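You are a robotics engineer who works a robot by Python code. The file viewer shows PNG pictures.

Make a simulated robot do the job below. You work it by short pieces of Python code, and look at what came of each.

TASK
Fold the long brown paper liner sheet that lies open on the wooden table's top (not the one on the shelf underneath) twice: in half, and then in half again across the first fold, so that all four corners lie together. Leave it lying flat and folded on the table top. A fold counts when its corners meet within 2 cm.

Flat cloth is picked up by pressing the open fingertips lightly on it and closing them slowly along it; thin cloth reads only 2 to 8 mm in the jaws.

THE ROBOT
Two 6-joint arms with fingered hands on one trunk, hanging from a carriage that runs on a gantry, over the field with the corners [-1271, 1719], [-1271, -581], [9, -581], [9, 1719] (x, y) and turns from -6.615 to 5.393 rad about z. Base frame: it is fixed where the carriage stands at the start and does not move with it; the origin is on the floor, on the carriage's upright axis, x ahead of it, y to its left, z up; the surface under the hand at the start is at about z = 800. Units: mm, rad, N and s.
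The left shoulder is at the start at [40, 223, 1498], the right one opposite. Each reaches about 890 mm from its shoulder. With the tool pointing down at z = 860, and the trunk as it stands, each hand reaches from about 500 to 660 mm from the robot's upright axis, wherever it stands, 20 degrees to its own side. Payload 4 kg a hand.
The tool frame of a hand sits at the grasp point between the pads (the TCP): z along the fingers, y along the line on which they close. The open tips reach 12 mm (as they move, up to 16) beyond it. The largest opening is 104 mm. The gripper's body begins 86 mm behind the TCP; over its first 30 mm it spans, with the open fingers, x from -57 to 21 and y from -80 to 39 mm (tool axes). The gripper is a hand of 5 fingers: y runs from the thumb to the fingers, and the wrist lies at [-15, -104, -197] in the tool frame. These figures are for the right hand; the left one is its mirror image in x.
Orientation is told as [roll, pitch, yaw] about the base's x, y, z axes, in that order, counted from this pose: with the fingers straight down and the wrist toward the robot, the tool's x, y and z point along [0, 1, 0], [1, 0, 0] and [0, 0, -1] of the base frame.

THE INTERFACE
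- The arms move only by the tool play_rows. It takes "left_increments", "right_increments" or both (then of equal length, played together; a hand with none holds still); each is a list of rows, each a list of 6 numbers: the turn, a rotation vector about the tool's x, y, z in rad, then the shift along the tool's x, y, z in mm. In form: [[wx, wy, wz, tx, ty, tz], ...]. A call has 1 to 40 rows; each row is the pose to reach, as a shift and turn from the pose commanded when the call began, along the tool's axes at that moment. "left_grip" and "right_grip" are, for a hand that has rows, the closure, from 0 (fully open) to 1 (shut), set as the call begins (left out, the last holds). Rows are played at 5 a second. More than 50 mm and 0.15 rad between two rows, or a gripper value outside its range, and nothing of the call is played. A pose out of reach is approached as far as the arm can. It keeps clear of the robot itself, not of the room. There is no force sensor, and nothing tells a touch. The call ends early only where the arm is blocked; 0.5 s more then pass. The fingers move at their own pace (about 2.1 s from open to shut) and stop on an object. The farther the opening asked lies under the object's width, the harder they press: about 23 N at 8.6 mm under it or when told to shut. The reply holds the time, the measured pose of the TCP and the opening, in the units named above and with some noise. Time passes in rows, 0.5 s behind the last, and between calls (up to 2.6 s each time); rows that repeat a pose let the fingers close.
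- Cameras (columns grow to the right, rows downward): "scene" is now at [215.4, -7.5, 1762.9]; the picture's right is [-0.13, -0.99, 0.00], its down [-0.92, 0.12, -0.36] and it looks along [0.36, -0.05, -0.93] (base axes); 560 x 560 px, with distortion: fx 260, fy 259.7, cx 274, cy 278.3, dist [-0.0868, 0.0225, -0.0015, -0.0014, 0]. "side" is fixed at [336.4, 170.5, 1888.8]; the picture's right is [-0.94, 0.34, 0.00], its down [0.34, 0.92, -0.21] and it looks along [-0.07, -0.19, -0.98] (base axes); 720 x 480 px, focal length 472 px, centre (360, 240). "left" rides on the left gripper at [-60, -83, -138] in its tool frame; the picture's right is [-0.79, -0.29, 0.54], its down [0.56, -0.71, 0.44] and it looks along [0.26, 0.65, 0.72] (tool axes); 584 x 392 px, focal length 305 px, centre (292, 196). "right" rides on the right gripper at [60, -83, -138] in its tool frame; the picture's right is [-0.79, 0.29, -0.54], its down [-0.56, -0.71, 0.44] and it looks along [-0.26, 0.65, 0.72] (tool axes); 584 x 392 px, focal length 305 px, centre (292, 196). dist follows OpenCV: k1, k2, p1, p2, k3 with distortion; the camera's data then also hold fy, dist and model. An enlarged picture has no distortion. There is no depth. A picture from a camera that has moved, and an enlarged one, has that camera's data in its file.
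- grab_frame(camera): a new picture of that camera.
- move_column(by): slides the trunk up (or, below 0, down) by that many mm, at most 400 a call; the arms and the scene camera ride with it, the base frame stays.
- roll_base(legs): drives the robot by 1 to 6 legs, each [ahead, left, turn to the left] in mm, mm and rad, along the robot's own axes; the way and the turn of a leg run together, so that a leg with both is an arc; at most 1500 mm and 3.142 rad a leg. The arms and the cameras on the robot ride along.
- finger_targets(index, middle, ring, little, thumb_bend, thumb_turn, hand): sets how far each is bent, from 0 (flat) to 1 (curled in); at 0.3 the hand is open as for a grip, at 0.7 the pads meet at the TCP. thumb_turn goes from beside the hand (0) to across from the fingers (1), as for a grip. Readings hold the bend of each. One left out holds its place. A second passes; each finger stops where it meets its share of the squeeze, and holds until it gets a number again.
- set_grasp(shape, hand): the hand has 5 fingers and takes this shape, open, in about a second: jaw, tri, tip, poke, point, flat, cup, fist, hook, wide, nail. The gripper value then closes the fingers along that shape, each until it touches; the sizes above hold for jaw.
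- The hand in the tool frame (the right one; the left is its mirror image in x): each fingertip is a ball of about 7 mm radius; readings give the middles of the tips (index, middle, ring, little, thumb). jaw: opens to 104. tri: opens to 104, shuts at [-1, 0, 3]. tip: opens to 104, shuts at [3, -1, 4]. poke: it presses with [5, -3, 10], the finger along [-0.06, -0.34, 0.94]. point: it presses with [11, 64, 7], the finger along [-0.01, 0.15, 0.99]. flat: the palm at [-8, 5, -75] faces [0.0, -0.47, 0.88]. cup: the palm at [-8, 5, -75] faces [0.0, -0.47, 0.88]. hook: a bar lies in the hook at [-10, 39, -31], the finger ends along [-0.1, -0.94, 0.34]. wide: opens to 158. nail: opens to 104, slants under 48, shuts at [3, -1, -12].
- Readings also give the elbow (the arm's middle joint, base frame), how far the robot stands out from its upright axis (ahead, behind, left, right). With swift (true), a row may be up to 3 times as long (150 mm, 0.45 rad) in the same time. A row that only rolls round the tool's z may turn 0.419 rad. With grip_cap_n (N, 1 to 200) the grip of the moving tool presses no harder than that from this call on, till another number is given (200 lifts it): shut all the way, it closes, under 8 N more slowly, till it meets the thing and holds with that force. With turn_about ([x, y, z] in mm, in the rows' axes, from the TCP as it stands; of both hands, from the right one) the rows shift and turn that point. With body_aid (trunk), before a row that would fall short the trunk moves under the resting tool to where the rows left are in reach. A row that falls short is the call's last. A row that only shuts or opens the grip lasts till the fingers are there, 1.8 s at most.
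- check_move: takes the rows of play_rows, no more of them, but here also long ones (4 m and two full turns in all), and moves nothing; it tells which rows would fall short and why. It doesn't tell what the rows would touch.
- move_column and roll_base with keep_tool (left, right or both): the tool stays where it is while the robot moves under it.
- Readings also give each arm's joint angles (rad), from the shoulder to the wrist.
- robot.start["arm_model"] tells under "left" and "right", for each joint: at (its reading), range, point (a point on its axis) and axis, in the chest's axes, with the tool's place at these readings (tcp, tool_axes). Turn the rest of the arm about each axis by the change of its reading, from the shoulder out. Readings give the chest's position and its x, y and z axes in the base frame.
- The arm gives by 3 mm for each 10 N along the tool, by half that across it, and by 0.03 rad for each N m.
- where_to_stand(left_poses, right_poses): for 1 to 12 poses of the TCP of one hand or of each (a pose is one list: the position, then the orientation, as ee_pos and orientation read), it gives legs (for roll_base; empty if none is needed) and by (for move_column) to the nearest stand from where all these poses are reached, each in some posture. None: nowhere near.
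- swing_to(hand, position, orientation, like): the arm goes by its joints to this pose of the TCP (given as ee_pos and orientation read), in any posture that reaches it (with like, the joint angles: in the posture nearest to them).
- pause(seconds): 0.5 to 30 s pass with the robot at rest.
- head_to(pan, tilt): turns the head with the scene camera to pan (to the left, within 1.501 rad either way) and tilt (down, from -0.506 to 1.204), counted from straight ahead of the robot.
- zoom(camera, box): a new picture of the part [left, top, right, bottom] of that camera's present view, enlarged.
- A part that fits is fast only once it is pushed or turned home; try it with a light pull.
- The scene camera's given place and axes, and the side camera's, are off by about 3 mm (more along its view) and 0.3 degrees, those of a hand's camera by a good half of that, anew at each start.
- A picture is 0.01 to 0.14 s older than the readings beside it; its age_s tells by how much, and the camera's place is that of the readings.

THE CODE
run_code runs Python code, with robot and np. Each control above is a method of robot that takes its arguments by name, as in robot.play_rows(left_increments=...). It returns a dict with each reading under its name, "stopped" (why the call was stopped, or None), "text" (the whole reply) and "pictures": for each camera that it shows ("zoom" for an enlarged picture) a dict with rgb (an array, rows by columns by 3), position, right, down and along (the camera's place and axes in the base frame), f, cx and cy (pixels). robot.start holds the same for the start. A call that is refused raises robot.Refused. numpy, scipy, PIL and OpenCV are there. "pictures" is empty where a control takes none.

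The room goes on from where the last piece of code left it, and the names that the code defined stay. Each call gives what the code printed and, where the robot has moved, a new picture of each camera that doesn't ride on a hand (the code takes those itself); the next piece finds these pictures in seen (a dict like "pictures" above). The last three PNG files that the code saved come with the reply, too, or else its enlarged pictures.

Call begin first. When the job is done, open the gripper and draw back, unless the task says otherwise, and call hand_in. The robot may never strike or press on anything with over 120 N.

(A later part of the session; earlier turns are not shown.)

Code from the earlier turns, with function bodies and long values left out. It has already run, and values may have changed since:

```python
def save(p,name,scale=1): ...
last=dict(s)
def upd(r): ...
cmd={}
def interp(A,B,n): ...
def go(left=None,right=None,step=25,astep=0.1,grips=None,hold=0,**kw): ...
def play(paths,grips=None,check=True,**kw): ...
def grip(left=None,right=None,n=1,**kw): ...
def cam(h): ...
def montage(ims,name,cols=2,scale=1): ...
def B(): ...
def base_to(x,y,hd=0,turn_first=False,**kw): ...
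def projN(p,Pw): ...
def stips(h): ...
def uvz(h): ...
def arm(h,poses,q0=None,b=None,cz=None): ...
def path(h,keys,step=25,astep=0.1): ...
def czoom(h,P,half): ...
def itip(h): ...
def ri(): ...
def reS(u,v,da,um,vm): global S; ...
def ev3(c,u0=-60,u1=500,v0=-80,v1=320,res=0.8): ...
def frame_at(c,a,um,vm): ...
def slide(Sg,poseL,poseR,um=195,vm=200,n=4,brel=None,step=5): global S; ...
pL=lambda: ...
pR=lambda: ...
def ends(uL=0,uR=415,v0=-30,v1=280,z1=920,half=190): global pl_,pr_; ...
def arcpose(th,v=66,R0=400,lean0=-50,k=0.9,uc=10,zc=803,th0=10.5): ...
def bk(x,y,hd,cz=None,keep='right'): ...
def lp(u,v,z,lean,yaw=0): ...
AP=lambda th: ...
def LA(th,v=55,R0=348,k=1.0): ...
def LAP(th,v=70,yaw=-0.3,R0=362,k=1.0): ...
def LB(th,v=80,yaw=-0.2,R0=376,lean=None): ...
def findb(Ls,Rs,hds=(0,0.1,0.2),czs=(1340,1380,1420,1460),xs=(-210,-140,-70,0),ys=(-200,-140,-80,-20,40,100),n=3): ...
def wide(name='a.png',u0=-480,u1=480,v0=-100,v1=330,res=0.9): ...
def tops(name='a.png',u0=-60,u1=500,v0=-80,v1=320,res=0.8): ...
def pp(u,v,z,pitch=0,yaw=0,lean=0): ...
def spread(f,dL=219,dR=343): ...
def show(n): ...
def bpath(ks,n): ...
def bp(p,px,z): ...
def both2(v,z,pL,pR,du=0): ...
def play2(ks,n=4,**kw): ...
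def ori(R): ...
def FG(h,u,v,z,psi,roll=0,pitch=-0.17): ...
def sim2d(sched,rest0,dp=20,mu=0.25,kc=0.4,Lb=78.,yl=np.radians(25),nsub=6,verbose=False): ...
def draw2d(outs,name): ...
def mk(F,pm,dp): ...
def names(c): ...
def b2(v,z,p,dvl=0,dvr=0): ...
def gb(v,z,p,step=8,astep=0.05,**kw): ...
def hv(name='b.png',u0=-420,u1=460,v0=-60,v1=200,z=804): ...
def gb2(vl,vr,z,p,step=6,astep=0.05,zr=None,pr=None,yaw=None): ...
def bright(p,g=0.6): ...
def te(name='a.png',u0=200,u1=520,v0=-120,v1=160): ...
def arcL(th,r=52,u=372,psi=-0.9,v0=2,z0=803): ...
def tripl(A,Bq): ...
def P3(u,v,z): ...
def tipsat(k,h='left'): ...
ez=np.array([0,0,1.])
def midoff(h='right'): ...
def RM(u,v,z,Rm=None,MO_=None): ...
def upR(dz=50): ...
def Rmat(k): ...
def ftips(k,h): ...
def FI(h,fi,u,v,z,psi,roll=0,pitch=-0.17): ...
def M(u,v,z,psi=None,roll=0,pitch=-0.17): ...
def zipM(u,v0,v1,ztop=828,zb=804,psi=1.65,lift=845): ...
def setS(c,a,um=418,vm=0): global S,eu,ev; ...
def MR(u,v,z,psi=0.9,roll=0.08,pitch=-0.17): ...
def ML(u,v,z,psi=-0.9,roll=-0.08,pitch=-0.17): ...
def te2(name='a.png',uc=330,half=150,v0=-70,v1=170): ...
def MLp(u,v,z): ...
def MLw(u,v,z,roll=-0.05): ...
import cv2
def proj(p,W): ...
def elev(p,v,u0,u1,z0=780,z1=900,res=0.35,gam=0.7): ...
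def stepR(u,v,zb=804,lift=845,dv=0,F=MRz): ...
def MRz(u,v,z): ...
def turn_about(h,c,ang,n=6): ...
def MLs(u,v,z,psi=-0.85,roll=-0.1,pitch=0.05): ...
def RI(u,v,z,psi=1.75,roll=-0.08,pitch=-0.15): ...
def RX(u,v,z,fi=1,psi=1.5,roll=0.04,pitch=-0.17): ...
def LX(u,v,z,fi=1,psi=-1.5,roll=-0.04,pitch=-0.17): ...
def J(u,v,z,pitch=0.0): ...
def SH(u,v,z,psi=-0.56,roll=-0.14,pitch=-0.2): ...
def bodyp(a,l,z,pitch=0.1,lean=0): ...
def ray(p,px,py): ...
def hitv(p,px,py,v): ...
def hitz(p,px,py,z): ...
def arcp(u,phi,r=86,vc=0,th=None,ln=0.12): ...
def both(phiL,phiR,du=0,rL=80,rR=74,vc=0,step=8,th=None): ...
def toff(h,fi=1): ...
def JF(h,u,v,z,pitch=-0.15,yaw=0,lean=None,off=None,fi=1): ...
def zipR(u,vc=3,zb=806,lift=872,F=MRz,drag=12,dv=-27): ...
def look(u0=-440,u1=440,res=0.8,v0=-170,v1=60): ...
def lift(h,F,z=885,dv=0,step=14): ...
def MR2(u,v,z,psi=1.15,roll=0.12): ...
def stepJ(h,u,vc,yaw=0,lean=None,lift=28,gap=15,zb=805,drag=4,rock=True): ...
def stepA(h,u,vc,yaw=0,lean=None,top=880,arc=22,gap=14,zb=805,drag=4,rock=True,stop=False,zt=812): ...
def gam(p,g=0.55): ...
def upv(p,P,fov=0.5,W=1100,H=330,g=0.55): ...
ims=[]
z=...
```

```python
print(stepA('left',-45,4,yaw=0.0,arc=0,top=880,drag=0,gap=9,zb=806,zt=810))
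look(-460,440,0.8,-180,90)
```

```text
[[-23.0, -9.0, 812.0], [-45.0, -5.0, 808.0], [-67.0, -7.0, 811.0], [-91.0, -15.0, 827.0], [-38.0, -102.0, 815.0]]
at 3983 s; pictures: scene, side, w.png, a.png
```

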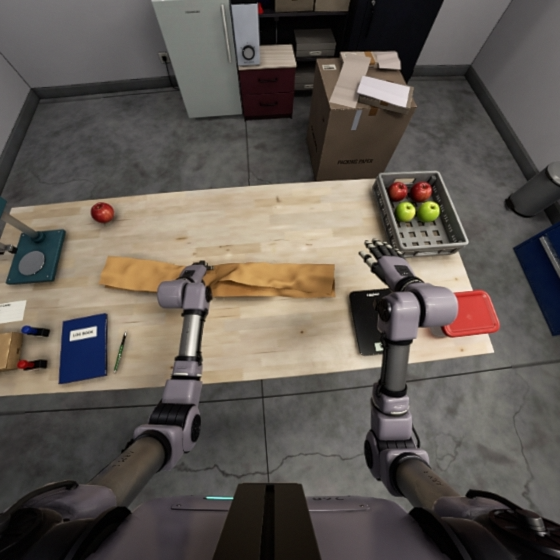

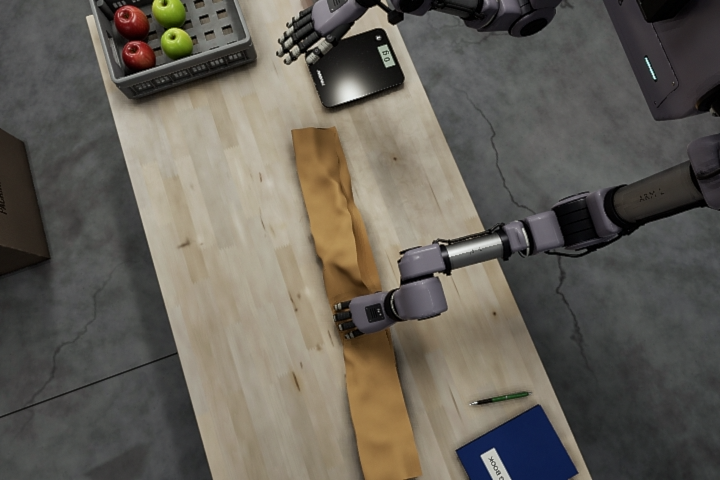

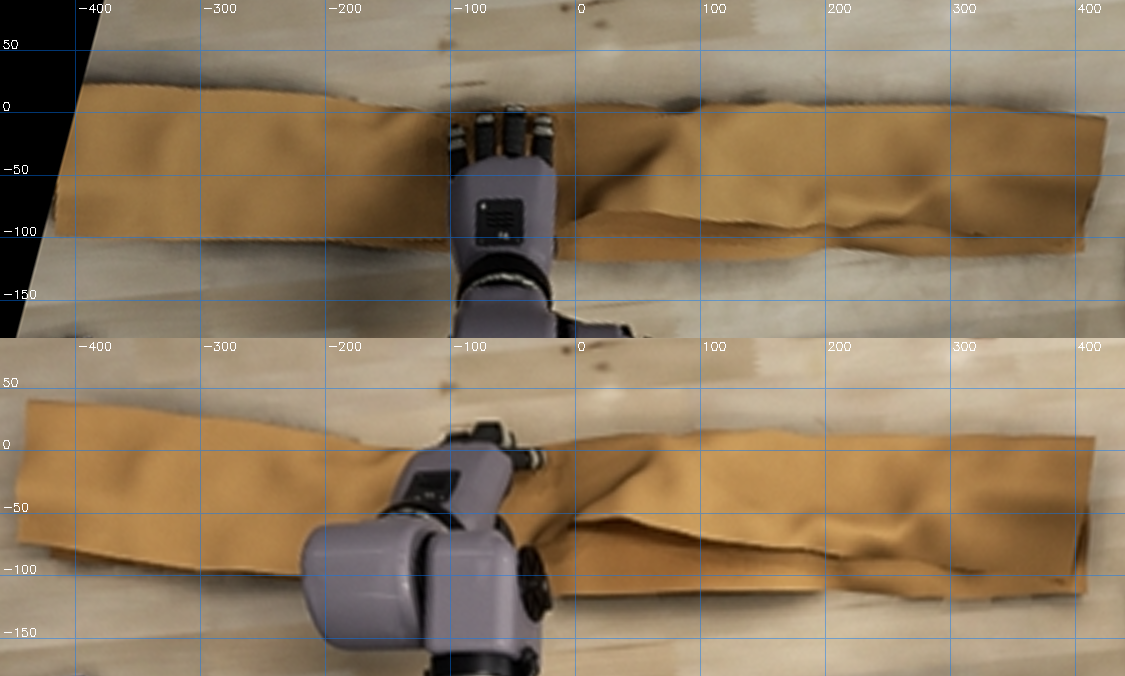

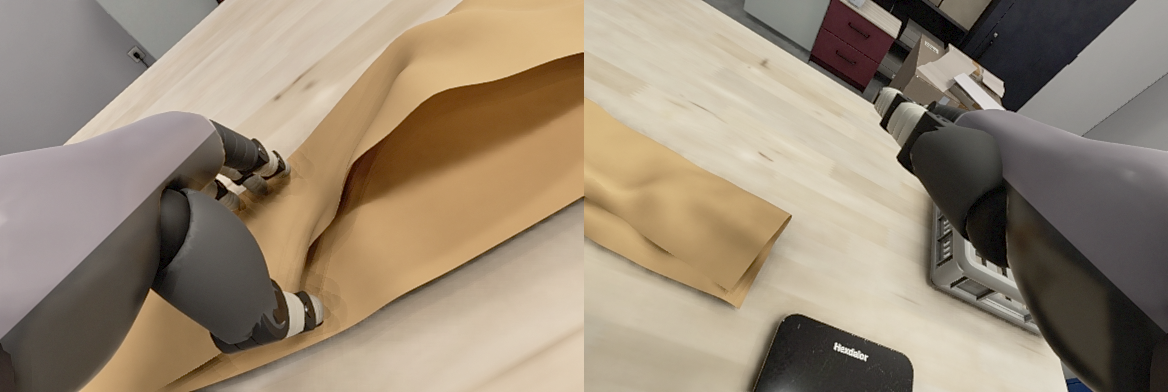

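```python
go(left=(cmd['left'][0]+ez*30,None),step=8)
go(left=bodyp(520,230,980,-0.15,-0.1),step=20)
upd(robot.set_grasp(shape='jaw',hand='right')); grip(right=0.0,n=3,grip_cap_n=200)
base_to(-240,150,-0.095); print(B(),uvz('left'),uvz('right'))
upd(robot.finger_targets(index=0.25,middle=0.27,ring=0.25,little=0.25,thumb_bend=0.3,hand='right')); print(last['right_fingertips'])
print(arm('right',[JF('right',u,-14,805,0.0,0,0.08) for u in (330,200,110)]).round(2))
go(right=pp(440,-60,900,-0.3,1.0,0.1),step=25)
z=czoom('right',P3(270,-50,815),170)
save(z,'b.png',1.2)
wide('w.png',-460,440,-180,90,res=0.8)
```

```text
[-233.6, 156.1, -0.094] [-268.5  -94.1  981. ] [ 224.  -145.6 1019.9]
[[12.0, 66.1, 0.0], [-9.8, 63.4, 2.9], [-32.1, 65.5, -1.9], [-55.2, 57.4, -19.5], [0.6, -59.3, 1.9]]
[[ 0.    0.36  0.64  0.17  0.24  0.    1.28  0.38 -0.83 -0.1 ]
 [ 0.    0.4   0.35  0.14 -0.05  0.    1.35  0.03 -0.84  0.01]
 [ 0.    0.35  0.16  0.15 -0.24  0.    1.29 -0.21 -0.8   0.08]]
Traceback (most recent call last):
  File "code576", line 7, in <module>
    go(right=pp(440,-60,900,-0.3,1.0,0.1),step=25)
    ~~^^^^^^^^^^^^^^^^^^^^^^^^^^^^^^^^^^^^^^^^^^^^
  File "code7", line 39, in go
    return play({h:interp(cmd[h],t,n)+[t]*hold for h,t in T.items()},grips,**kw)
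  File "code9", line 12, in play
    if bad: raise RuntimeError('would fall short: %s'%bad)
            ^^^^^^^^^^^^^^^^^^^^^^^^^^^^^^^^^^^^^^^^^^^^^^
RuntimeError: would fall short: [('right hand would fall short', 'row 11 (row 11: the arm is stretched; short by 23.0 mm and 0.087 rad; the last pose is in reach with the trunk moved by -100.0 mm; with body_aid the robot looks for a place from which the rows are in reach)')]
at 3992 s; pictures: scene, side
```

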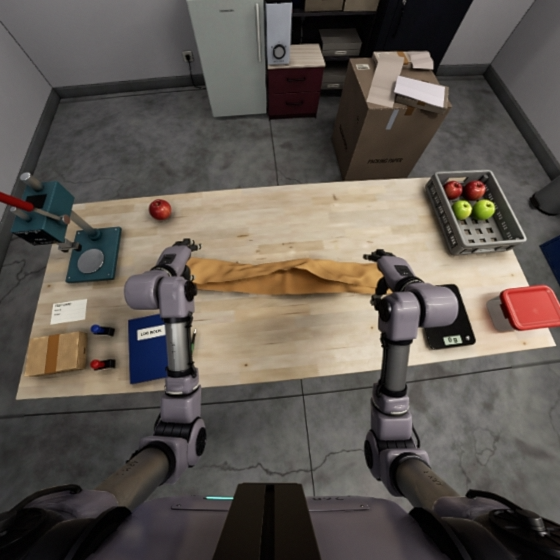

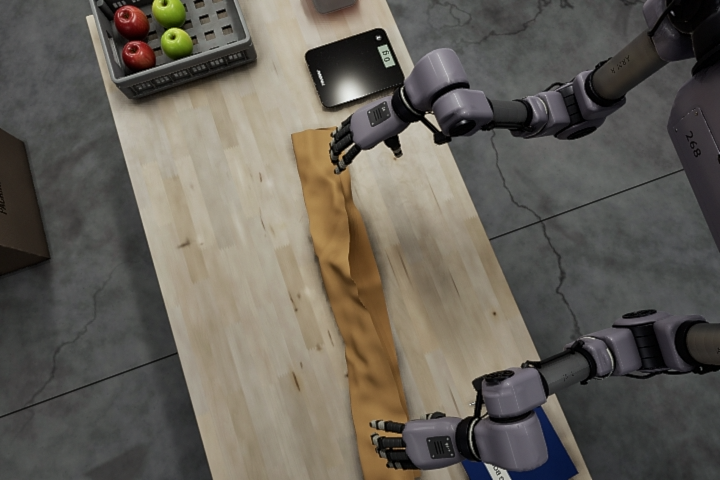

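```python
Rs=[pp(u,175,845,-0.25,1.35,0.0) for u in (330,130)]
b=findb([],Rs,hds=(0,0.2,0.4),czs=(1400,),xs=(-120,-60,-10),ys=(-200,-120,-40,40),n=3)
go(left=bodyp(480,230,1020,-0.1,-0.1),right=bodyp(480,-230,1020,-0.1,0.1),step=25)
base_to(b[3],b[4],b[1]); print(B(),uvz('left'),uvz('right'))
go(right=pp(330,175,980,-0.25,1.35,0.0),step=25,astep=0.12)
ims=[]
for u,k in zip((330,130),Rs):
    go(right=k,step=20,hold=1)
    p=cam('right'); ims.append(upv(p,P3(u-20,0,810),0.6,g=0.8))
montage(ims,'a.png',cols=1)
```

```text
(0.16, 0.2, 1400, -10, -40, [], [0.0, 0.31, 0.47, 0.06, 1.35, 1071.9, -1.21])
(0.15, 0.4, 1400, -60, -120, [], [0.0, 0.3, 0.53, 0.13, 1.32, 1078.4, -1.02])
(0.15, 0.4, 1400, -10, -120, [], [0.0, 0.3, 0.49, 0.09, 1.52, 1062.86, -0.93])
[-18.4, -45.4, 0.204] [-226.3   23.1 1016.9] [ 212.   156.2 1019.6]
at 4006 s; pictures: scene, side, a.png
```

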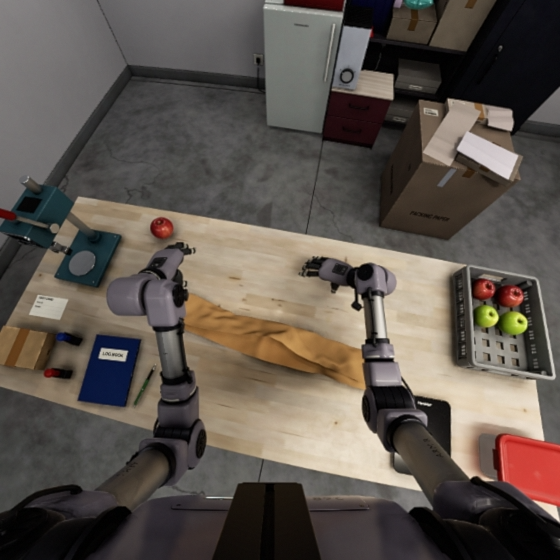

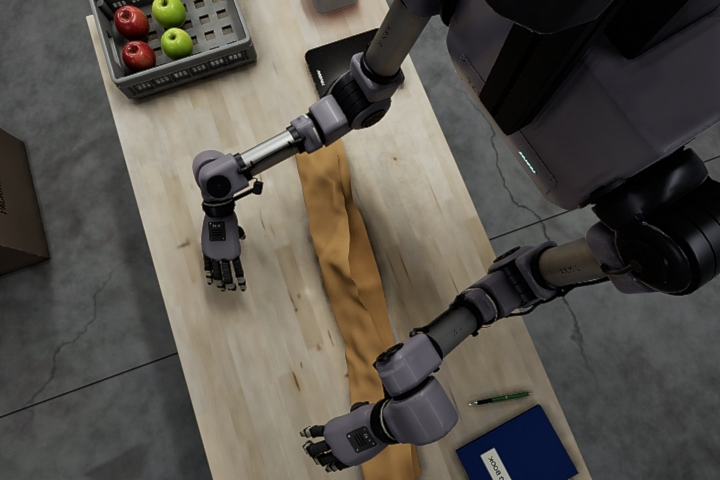

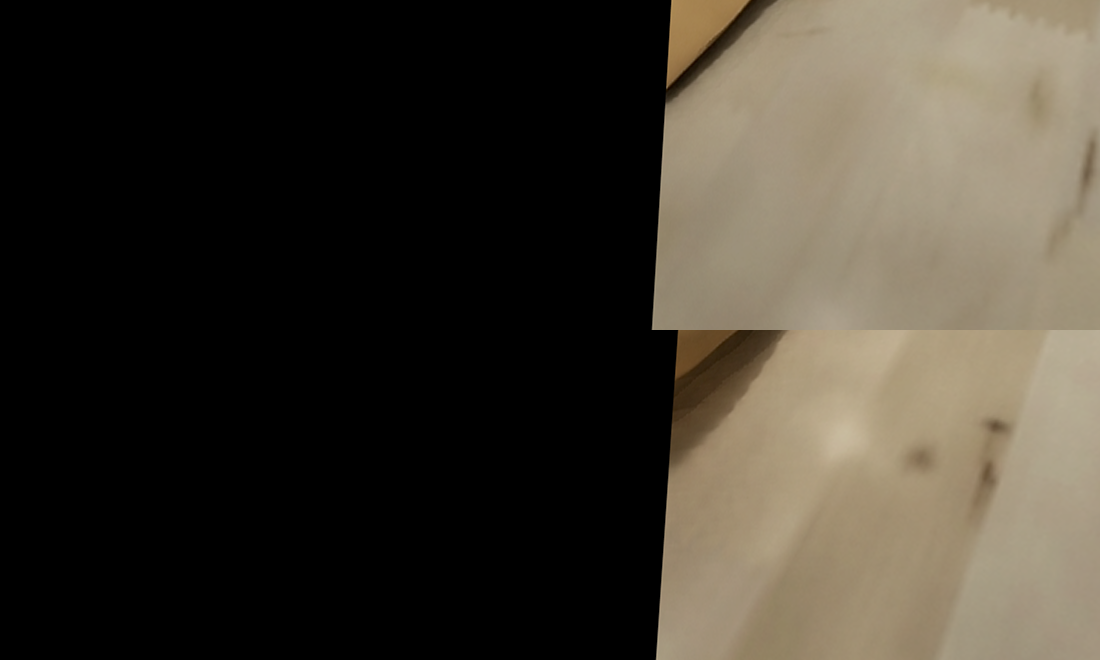

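```python
ims=[]
for u in (120,290):
    k=pp(u,120,850,-0.1,1.75,0.0); a=arm('right',[k]); print(a.round(2))
    go(right=k,step=20,hold=1)
    p=cam('right'); ims.append(upv(p,P3(u-70,-10,810),0.6,H=420,g=0.8))
montage(ims,'a.png',cols=1)
```

```text
[[ 0.    0.41  0.36  0.27 -0.04  0.    1.4   0.7  -1.56 -1.41]]
[[ 0.    0.38  0.45  0.15  0.37  0.    1.48  1.11 -1.56 -1.46]]
at 4010 s; pictures: scene, side, a.png
```

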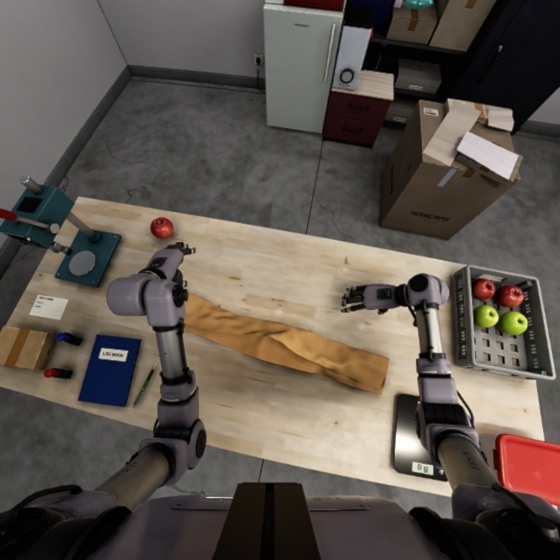

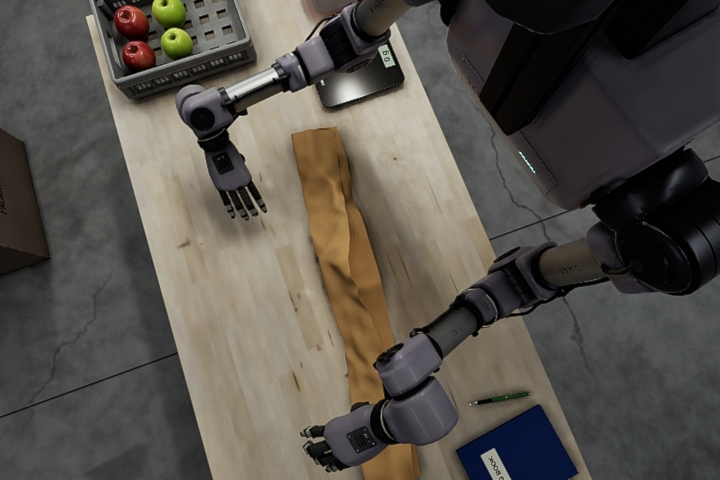

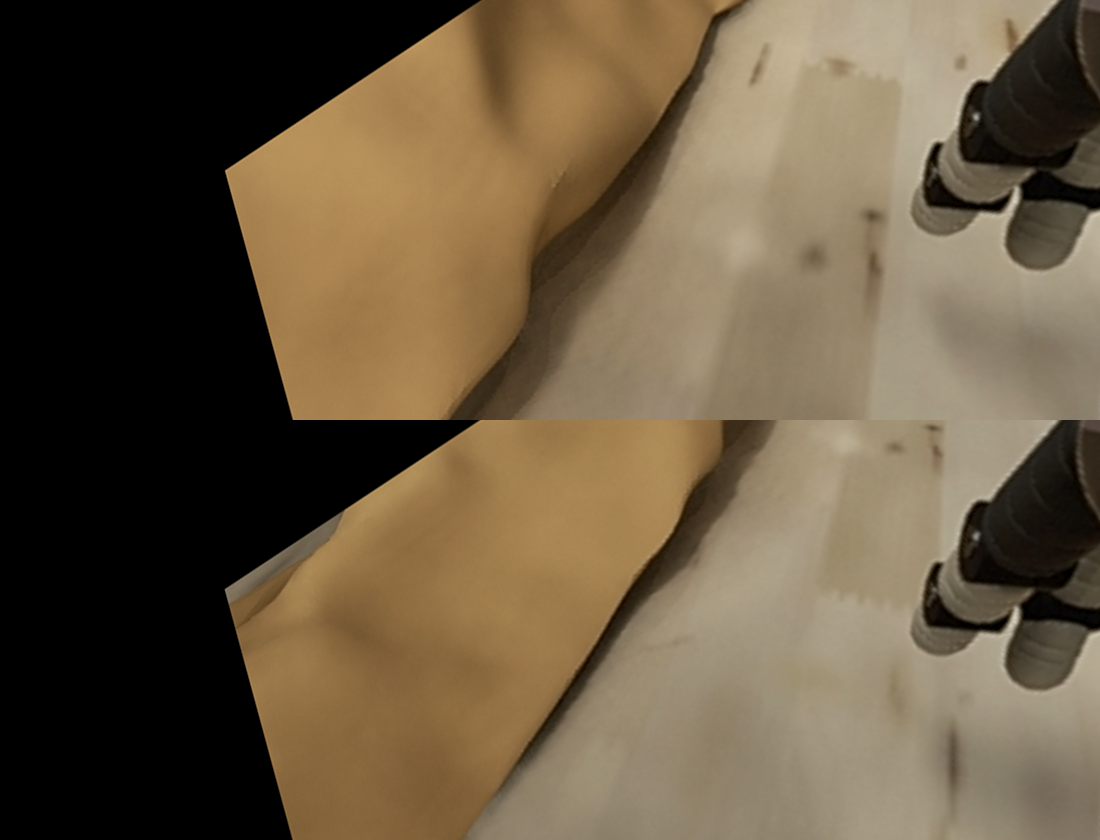

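```python
go(right=pp(290,120,960,-0.1,1.6,0.0),step=25)
go(left=bodyp(480,230,1020,-0.1,-0.1),right=bodyp(480,-230,1020,-0.1,0.1),step=25,astep=0.12)
base_to(-400,0,-0.095); print(B(),uvz('left'),uvz('right'))
ims=[]
for k,P in ((pp(330,-215,865,-0.45,0.05,0.05),P3(210,-90,815)),(pp(420,-200,875,-0.45,0.45,0.05),P3(290,-90,815))):
    print(arm('right',[k]).round(2))
    go(right=k,step=20,hold=1)
    p=cam('right'); ims.append(upv(p,P,0.5,H=380,g=0.7))
montage(ims,'a.png',cols=1)
```

```text
[-392.5, 3.3, -0.106] [-104.  -273.6 1019.9] [ 357.1 -276.1 1019.4]
[[ 0.    0.26  0.27 -0.05 -0.13  0.    1.57  0.09 -0.43 -0.2 ]]
[[ 0.    0.26  0.72  0.08  0.32  0.    1.5   1.08 -0.7  -0.84]]
at 4024 s; pictures: scene, side, a.png
```

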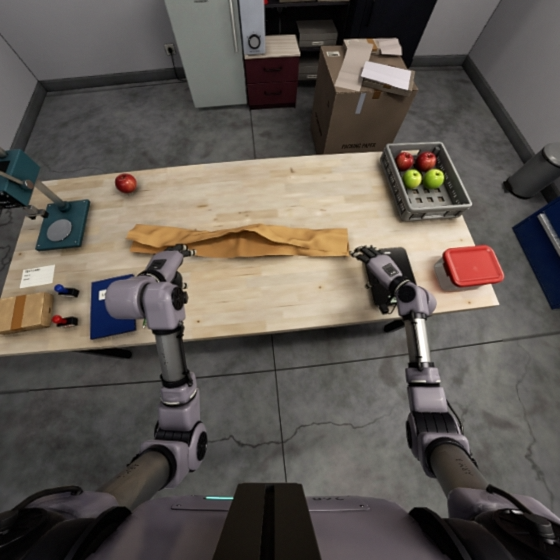

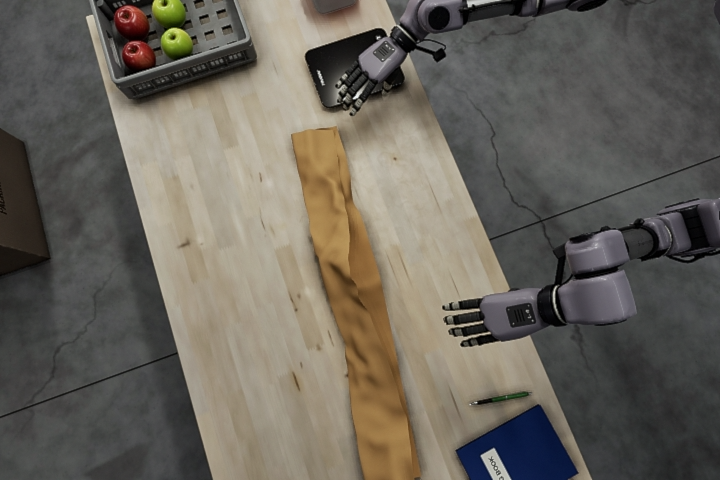

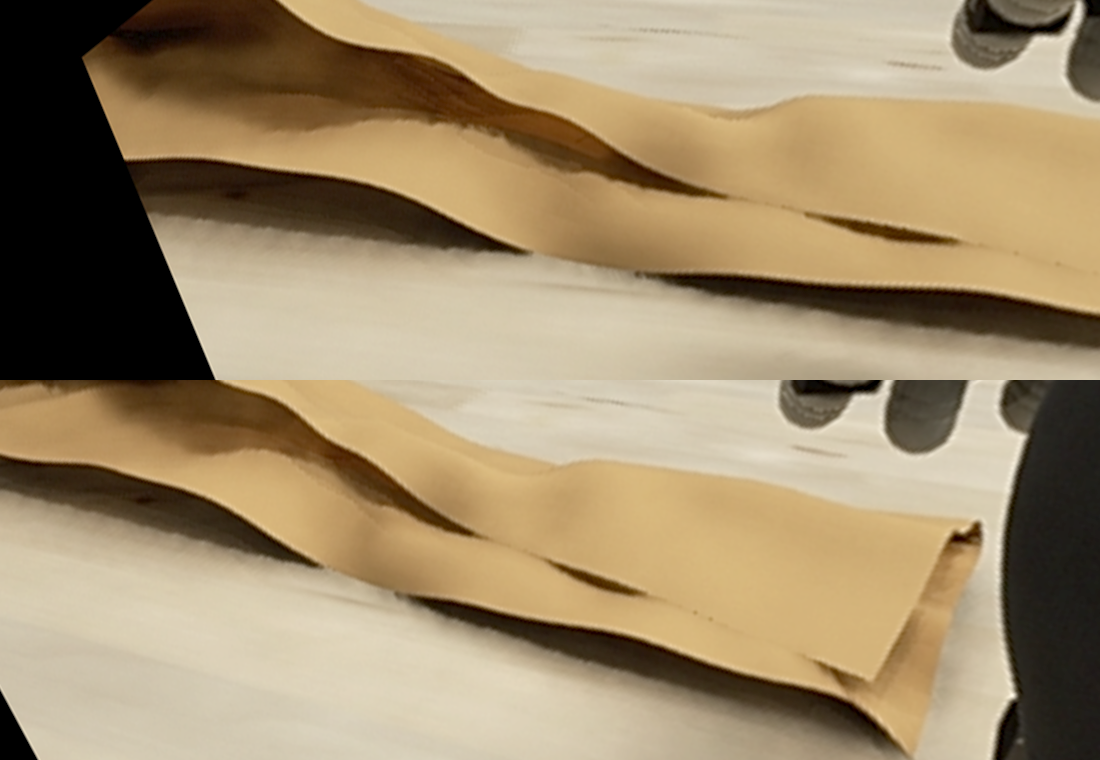

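```python
go(right=pp(380,-160,990,-0.15,0.3,0.05),step=25)
upd(robot.set_grasp(shape='flat',hand='right')); grip(right=0.4,n=3,grip_cap_n=200)
b=findb([],[MRz(370,-50,806),MRz(200,-95,806),MRz(370,-95,806)],hds=(-0.095,),czs=(1400,),xs=(-300,-250,-200),ys=(0,50,100),n=2)
base_to(b[3],b[4],b[1]); print(B(),uvz('left'),uvz('right'))
def stamp(h,F,pts,zb=806,top=862,dv=0,step=6):
    out=[]
    for u,v in pts:
        c=ftips(cmd[h],h)[1]; ks=[]
        if c[2]<top-1: ks=[F(c[0],c[1],top)]
        play({h:path(h,ks+[F(u,v+dv,top)],step=20,astep=0.1)})
        play({h:path(h,[F(u,v+dv*0.4,828)],step=12)+interp(F(u,v+dv*0.4,828),F(u,v,zb),5)})
        out.append([int(t[2]) for t in stips(h)[:4]])
    return out
go(right=MRz(365,-45,920),step=25)
print(stamp('right',MRz,[(365,-52),(325,-52),(285,-54)],zb=806,dv=5))
look(-460,440,0.8,-180,90)
```

```text
(0.1, -0.095, 1400, -200, 0, [], [0.0, 0.25, 0.48, 0.08, 1.08, 1055.78, -1.12])
(0.02, -0.095, 1400, -200, 50, [], [0.0, 0.17, 0.6, 0.2, 0.84, 1061.93, -1.13])
[-199.7, 1.2, -0.088] [-124.9  -84.4 1020.4] [355.8  37.6 989.8]
[[814, 810, 810, 812], [812, 807, 805, 810], [813, 807, 807, 810]]
at 4050 s; pictures: scene, side, w.png, a.png
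```

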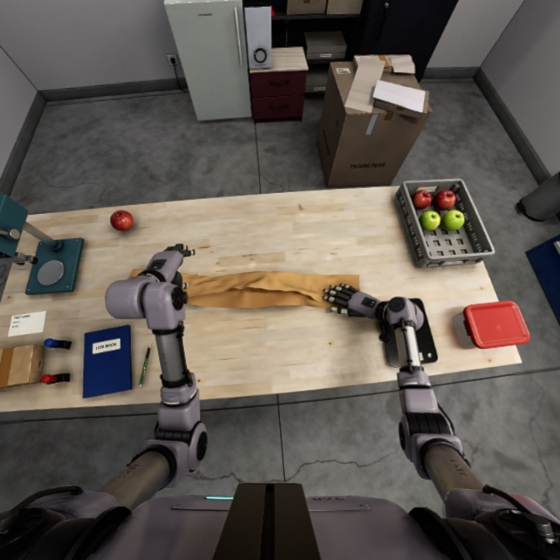

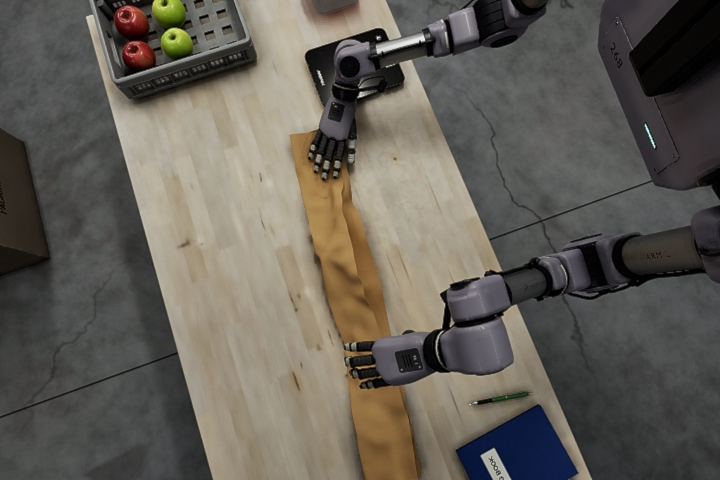

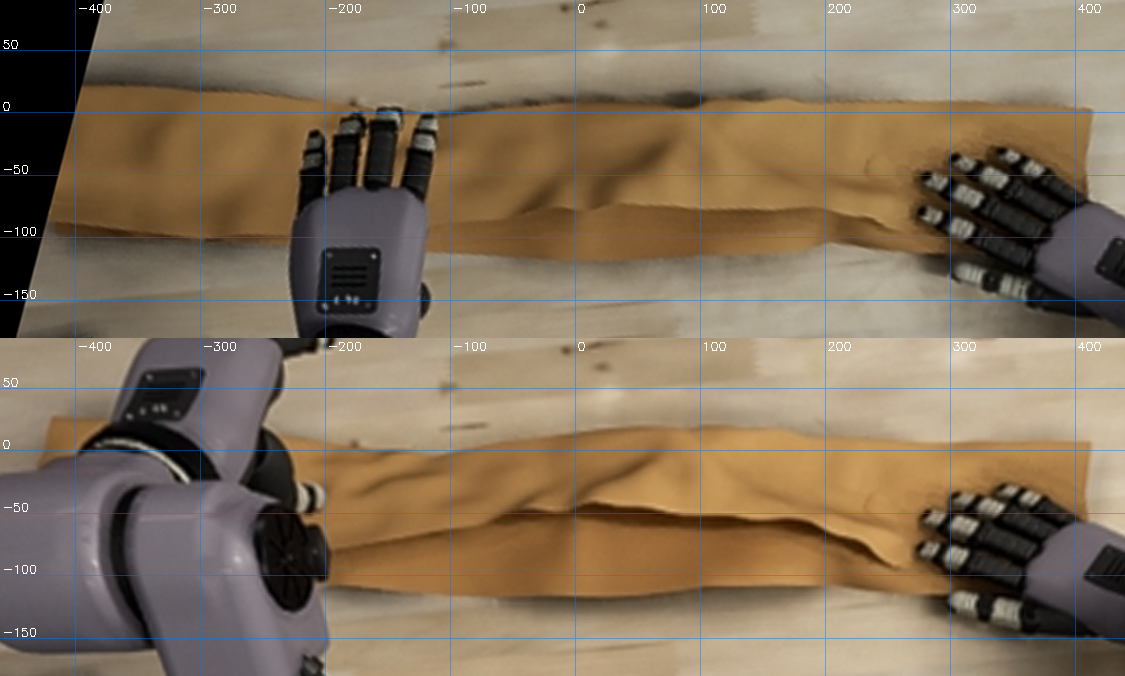

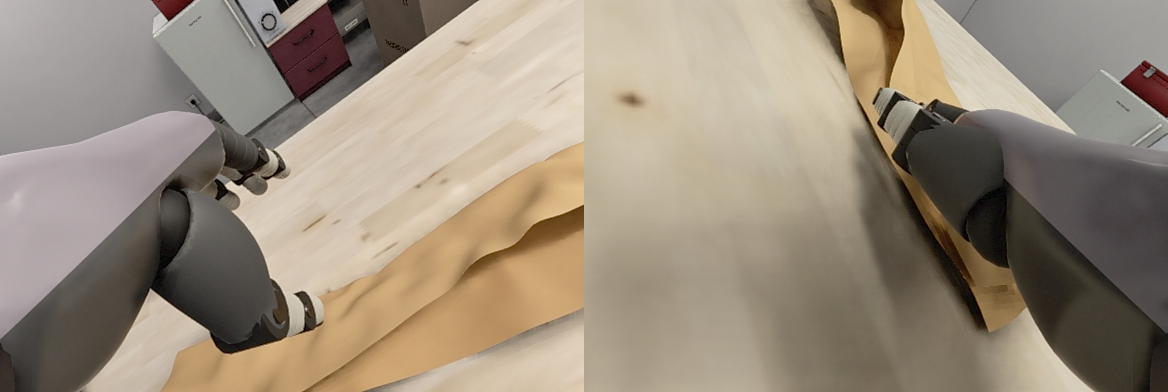

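```python
print(stamp('right',MRz,[(250,-50),(215,-50)],zb=807,dv=8,top=875))
wide('w0.png',-100,440,-180,60,res=0.55)
print(stamp('right',MRz,[(205,-88),(245,-90),(285,-92),(325,-92),(362,-94)],zb=807,dv=5))
pr=cam('right')
lift('right',MRz,900)
go(right=MRz(400,30,960),step=20)
look(-100,440,0.55,-180,60)
```

```text
[[815, 809, 808, 812], [817, 811, 810, 813]]
[[815, 811, 809, 813], [814, 810, 809, 813], [814, 808, 808, 812], [816, 809, 810, 813], [814, 808, 809, 812]]
at 4084 s; pictures: scene, side, w0.png, w.png, a.png
```

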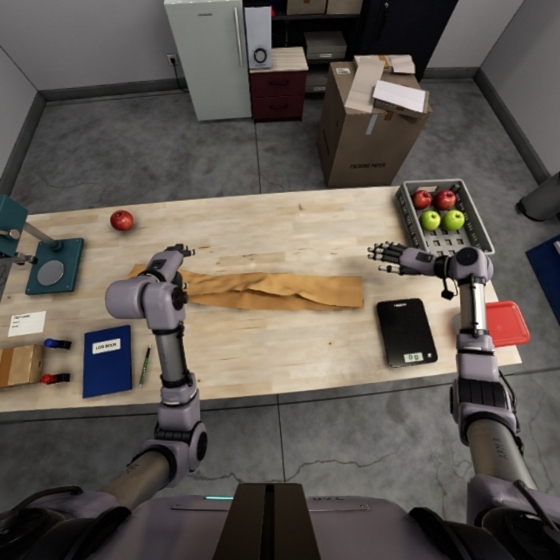

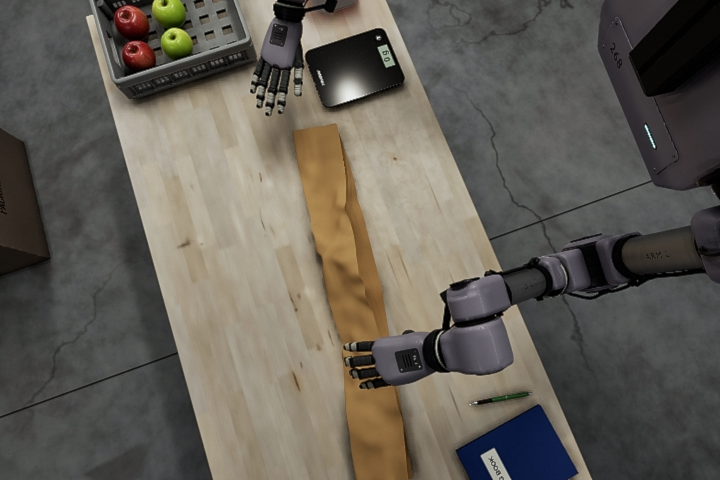

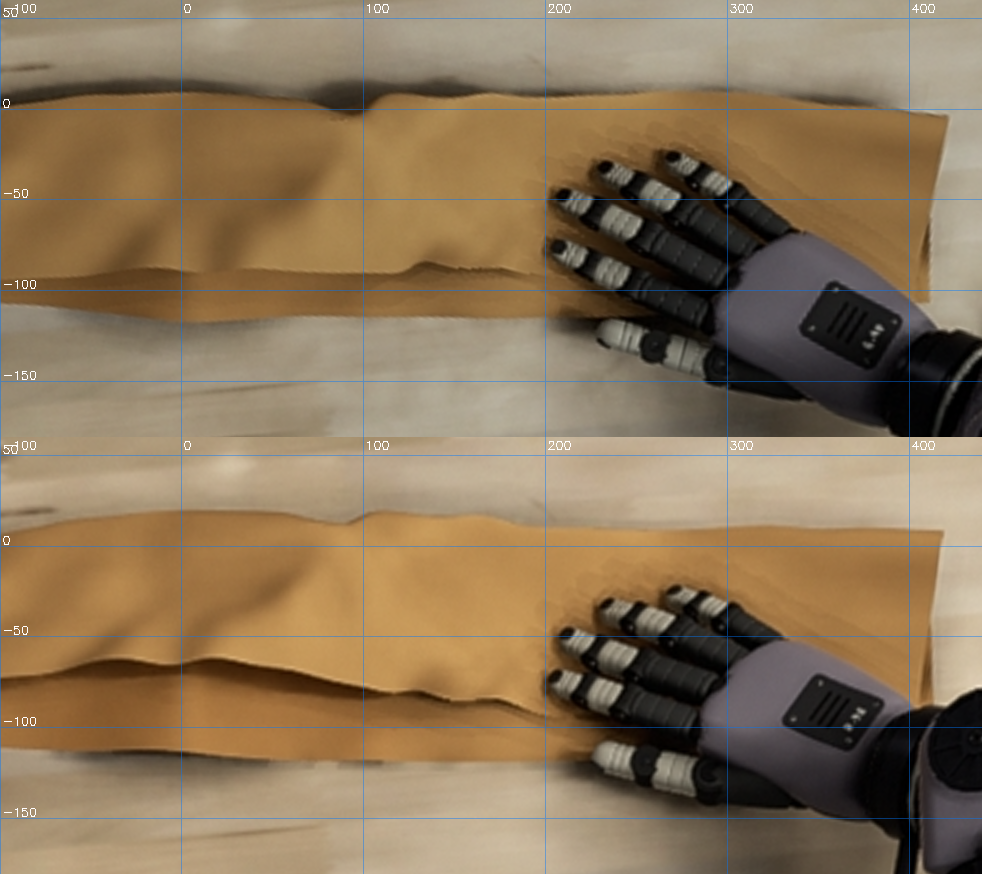

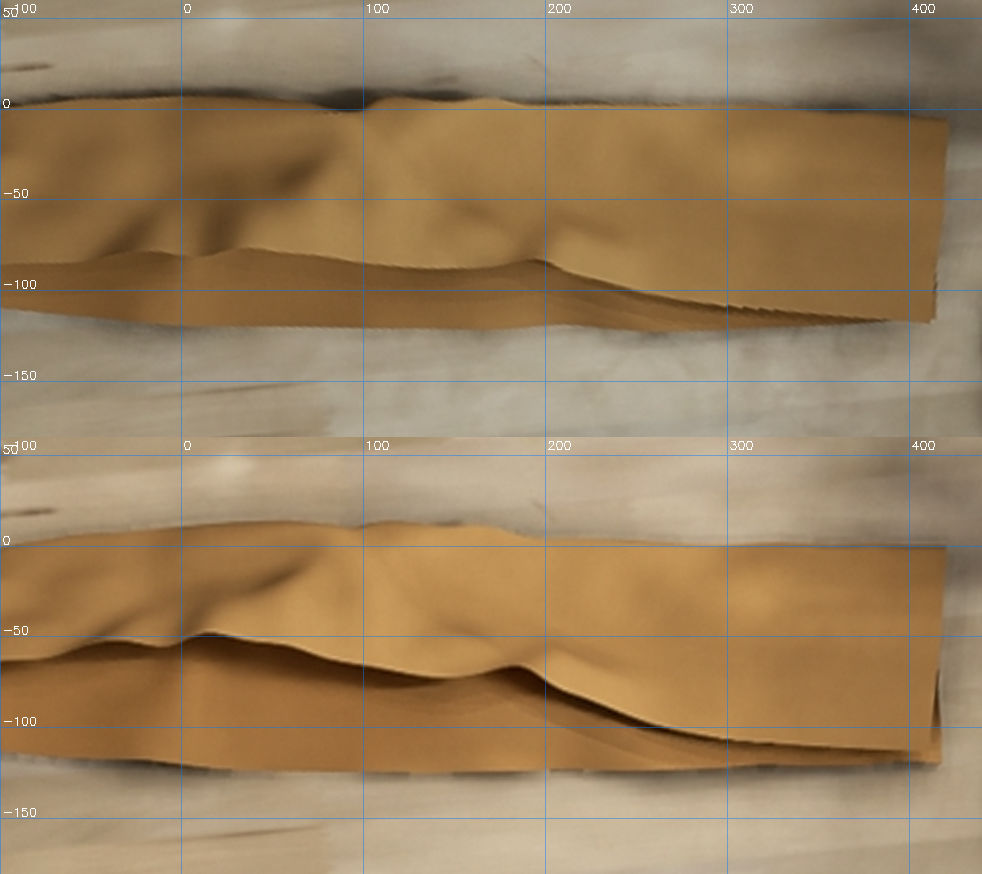

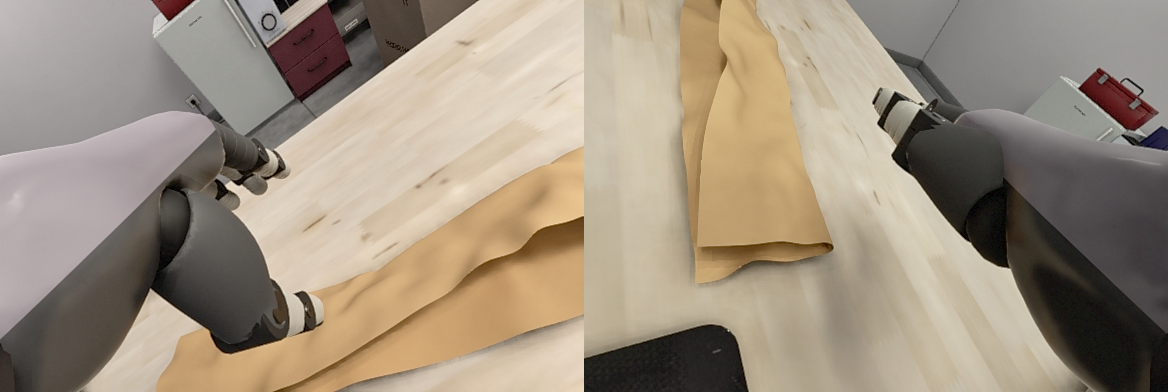

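```python
go(right=pp(330,-70,980,-0.1,0.2,0.08),step=25)
upd(robot.set_grasp(shape='jaw',hand='right')); grip(right=0.0,n=3,grip_cap_n=200)
base_to(-220,110,-0.095); print(B(),uvz('left'),uvz('right'))
def fing(h,b,t=None,wait=0.5):
    kw=dict(index=b-0.012,middle=b+0.005,ring=b-0.012,little=b-0.03)
    if t is not None: kw['thumb_bend']=t
    upd(robot.finger_targets(hand=h,**kw))
    if wait: upd(robot.pause(seconds=wait))
fing('right',0.2,0.3); print(last['right_fingertips'])
oT=toff('right',4)
TH=lambda u,v,z,p,ln=0.06: JF('right',u,v,z,p,0,ln,off=oT)
play({'right':path('right',[TH(225,-118,900,-0.2),TH(225,-118,830,-0.15)],step=18)})
play({'right':path('right',[TH(225,-118,808,-0.03)],step=5,astep=0.04)+[TH(225,-118,808,-0.03)]})
print(stips('right'))
look(-100,440,0.55,-180,60)
```

```text
[-220.5, 111.7, -0.091] [-230.  -113.  1019.8] [ 224.6 -103.2  981. ]
[[12.5, 74.2, -4.9], [-10.1, 75.9, 1.2], [-32.9, 76.0, -6.4], [-57.3, 65.1, -25.3], [1.0, -60.2, 1.4]]
[[213.0, 15.0, 820.0], [236.0, 17.0, 813.0], [259.0, 17.0, 819.0], [284.0, 5.0, 836.0], [226.0, -118.0, 809.0]]
at 4097 s; pictures: scene, side, w.png, a.png
```

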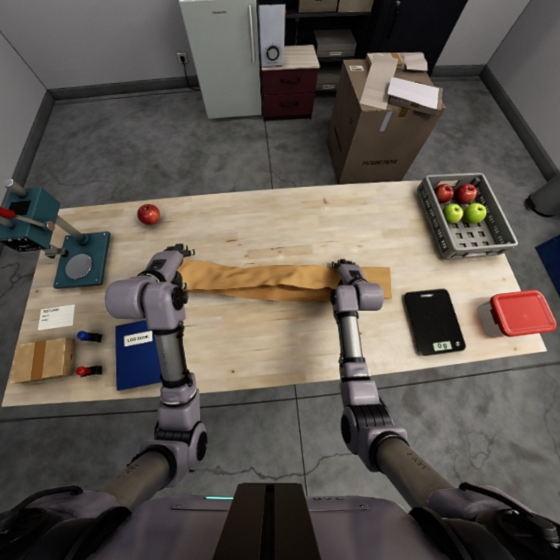

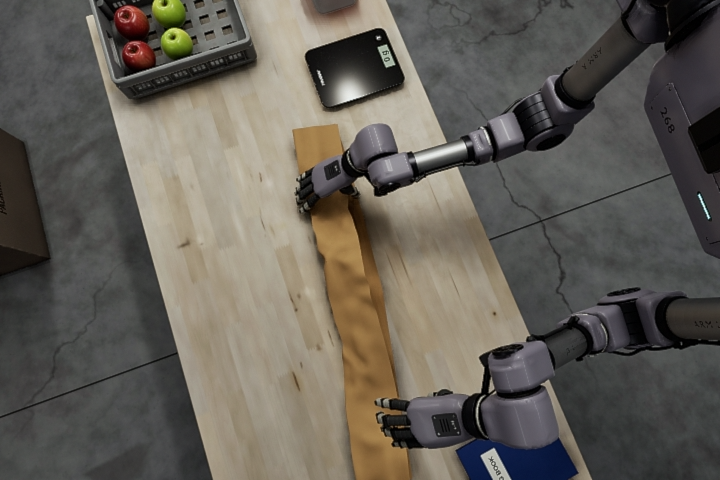

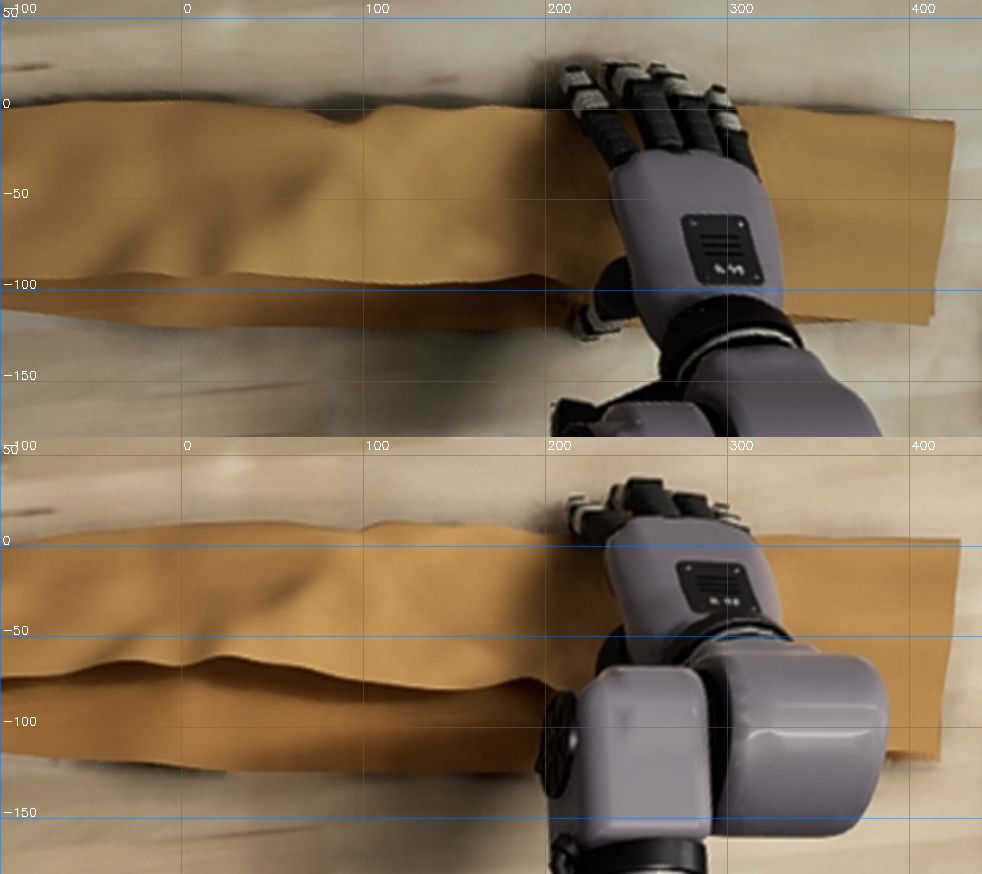

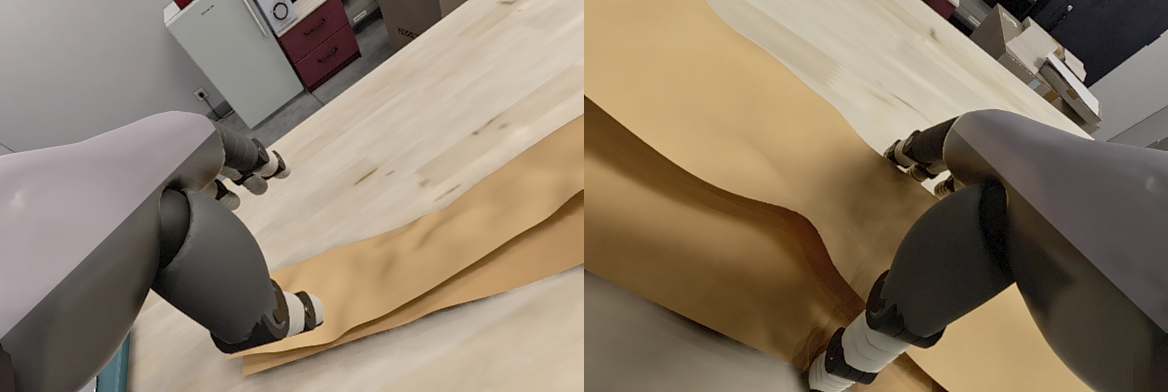

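```python
go(right=TH(225,-118,807,-0.075),step=3,astep=0.04,hold=1)
fing('right',0.33); print(stips('right'),last['right_bend'])
look(-100,440,0.55,-180,60)
```

```text
[[215.0, -4.0, 814.0], [236.0, -3.0, 813.0], [258.0, -1.0, 816.0], [282.0, -4.0, 832.0], [226.0, -119.0, 809.0]] [0.32, 0.33, 0.31, 0.3, 0.34, 0.97]
at 4100 s; pictures: scene, side, w.png, a.png
```

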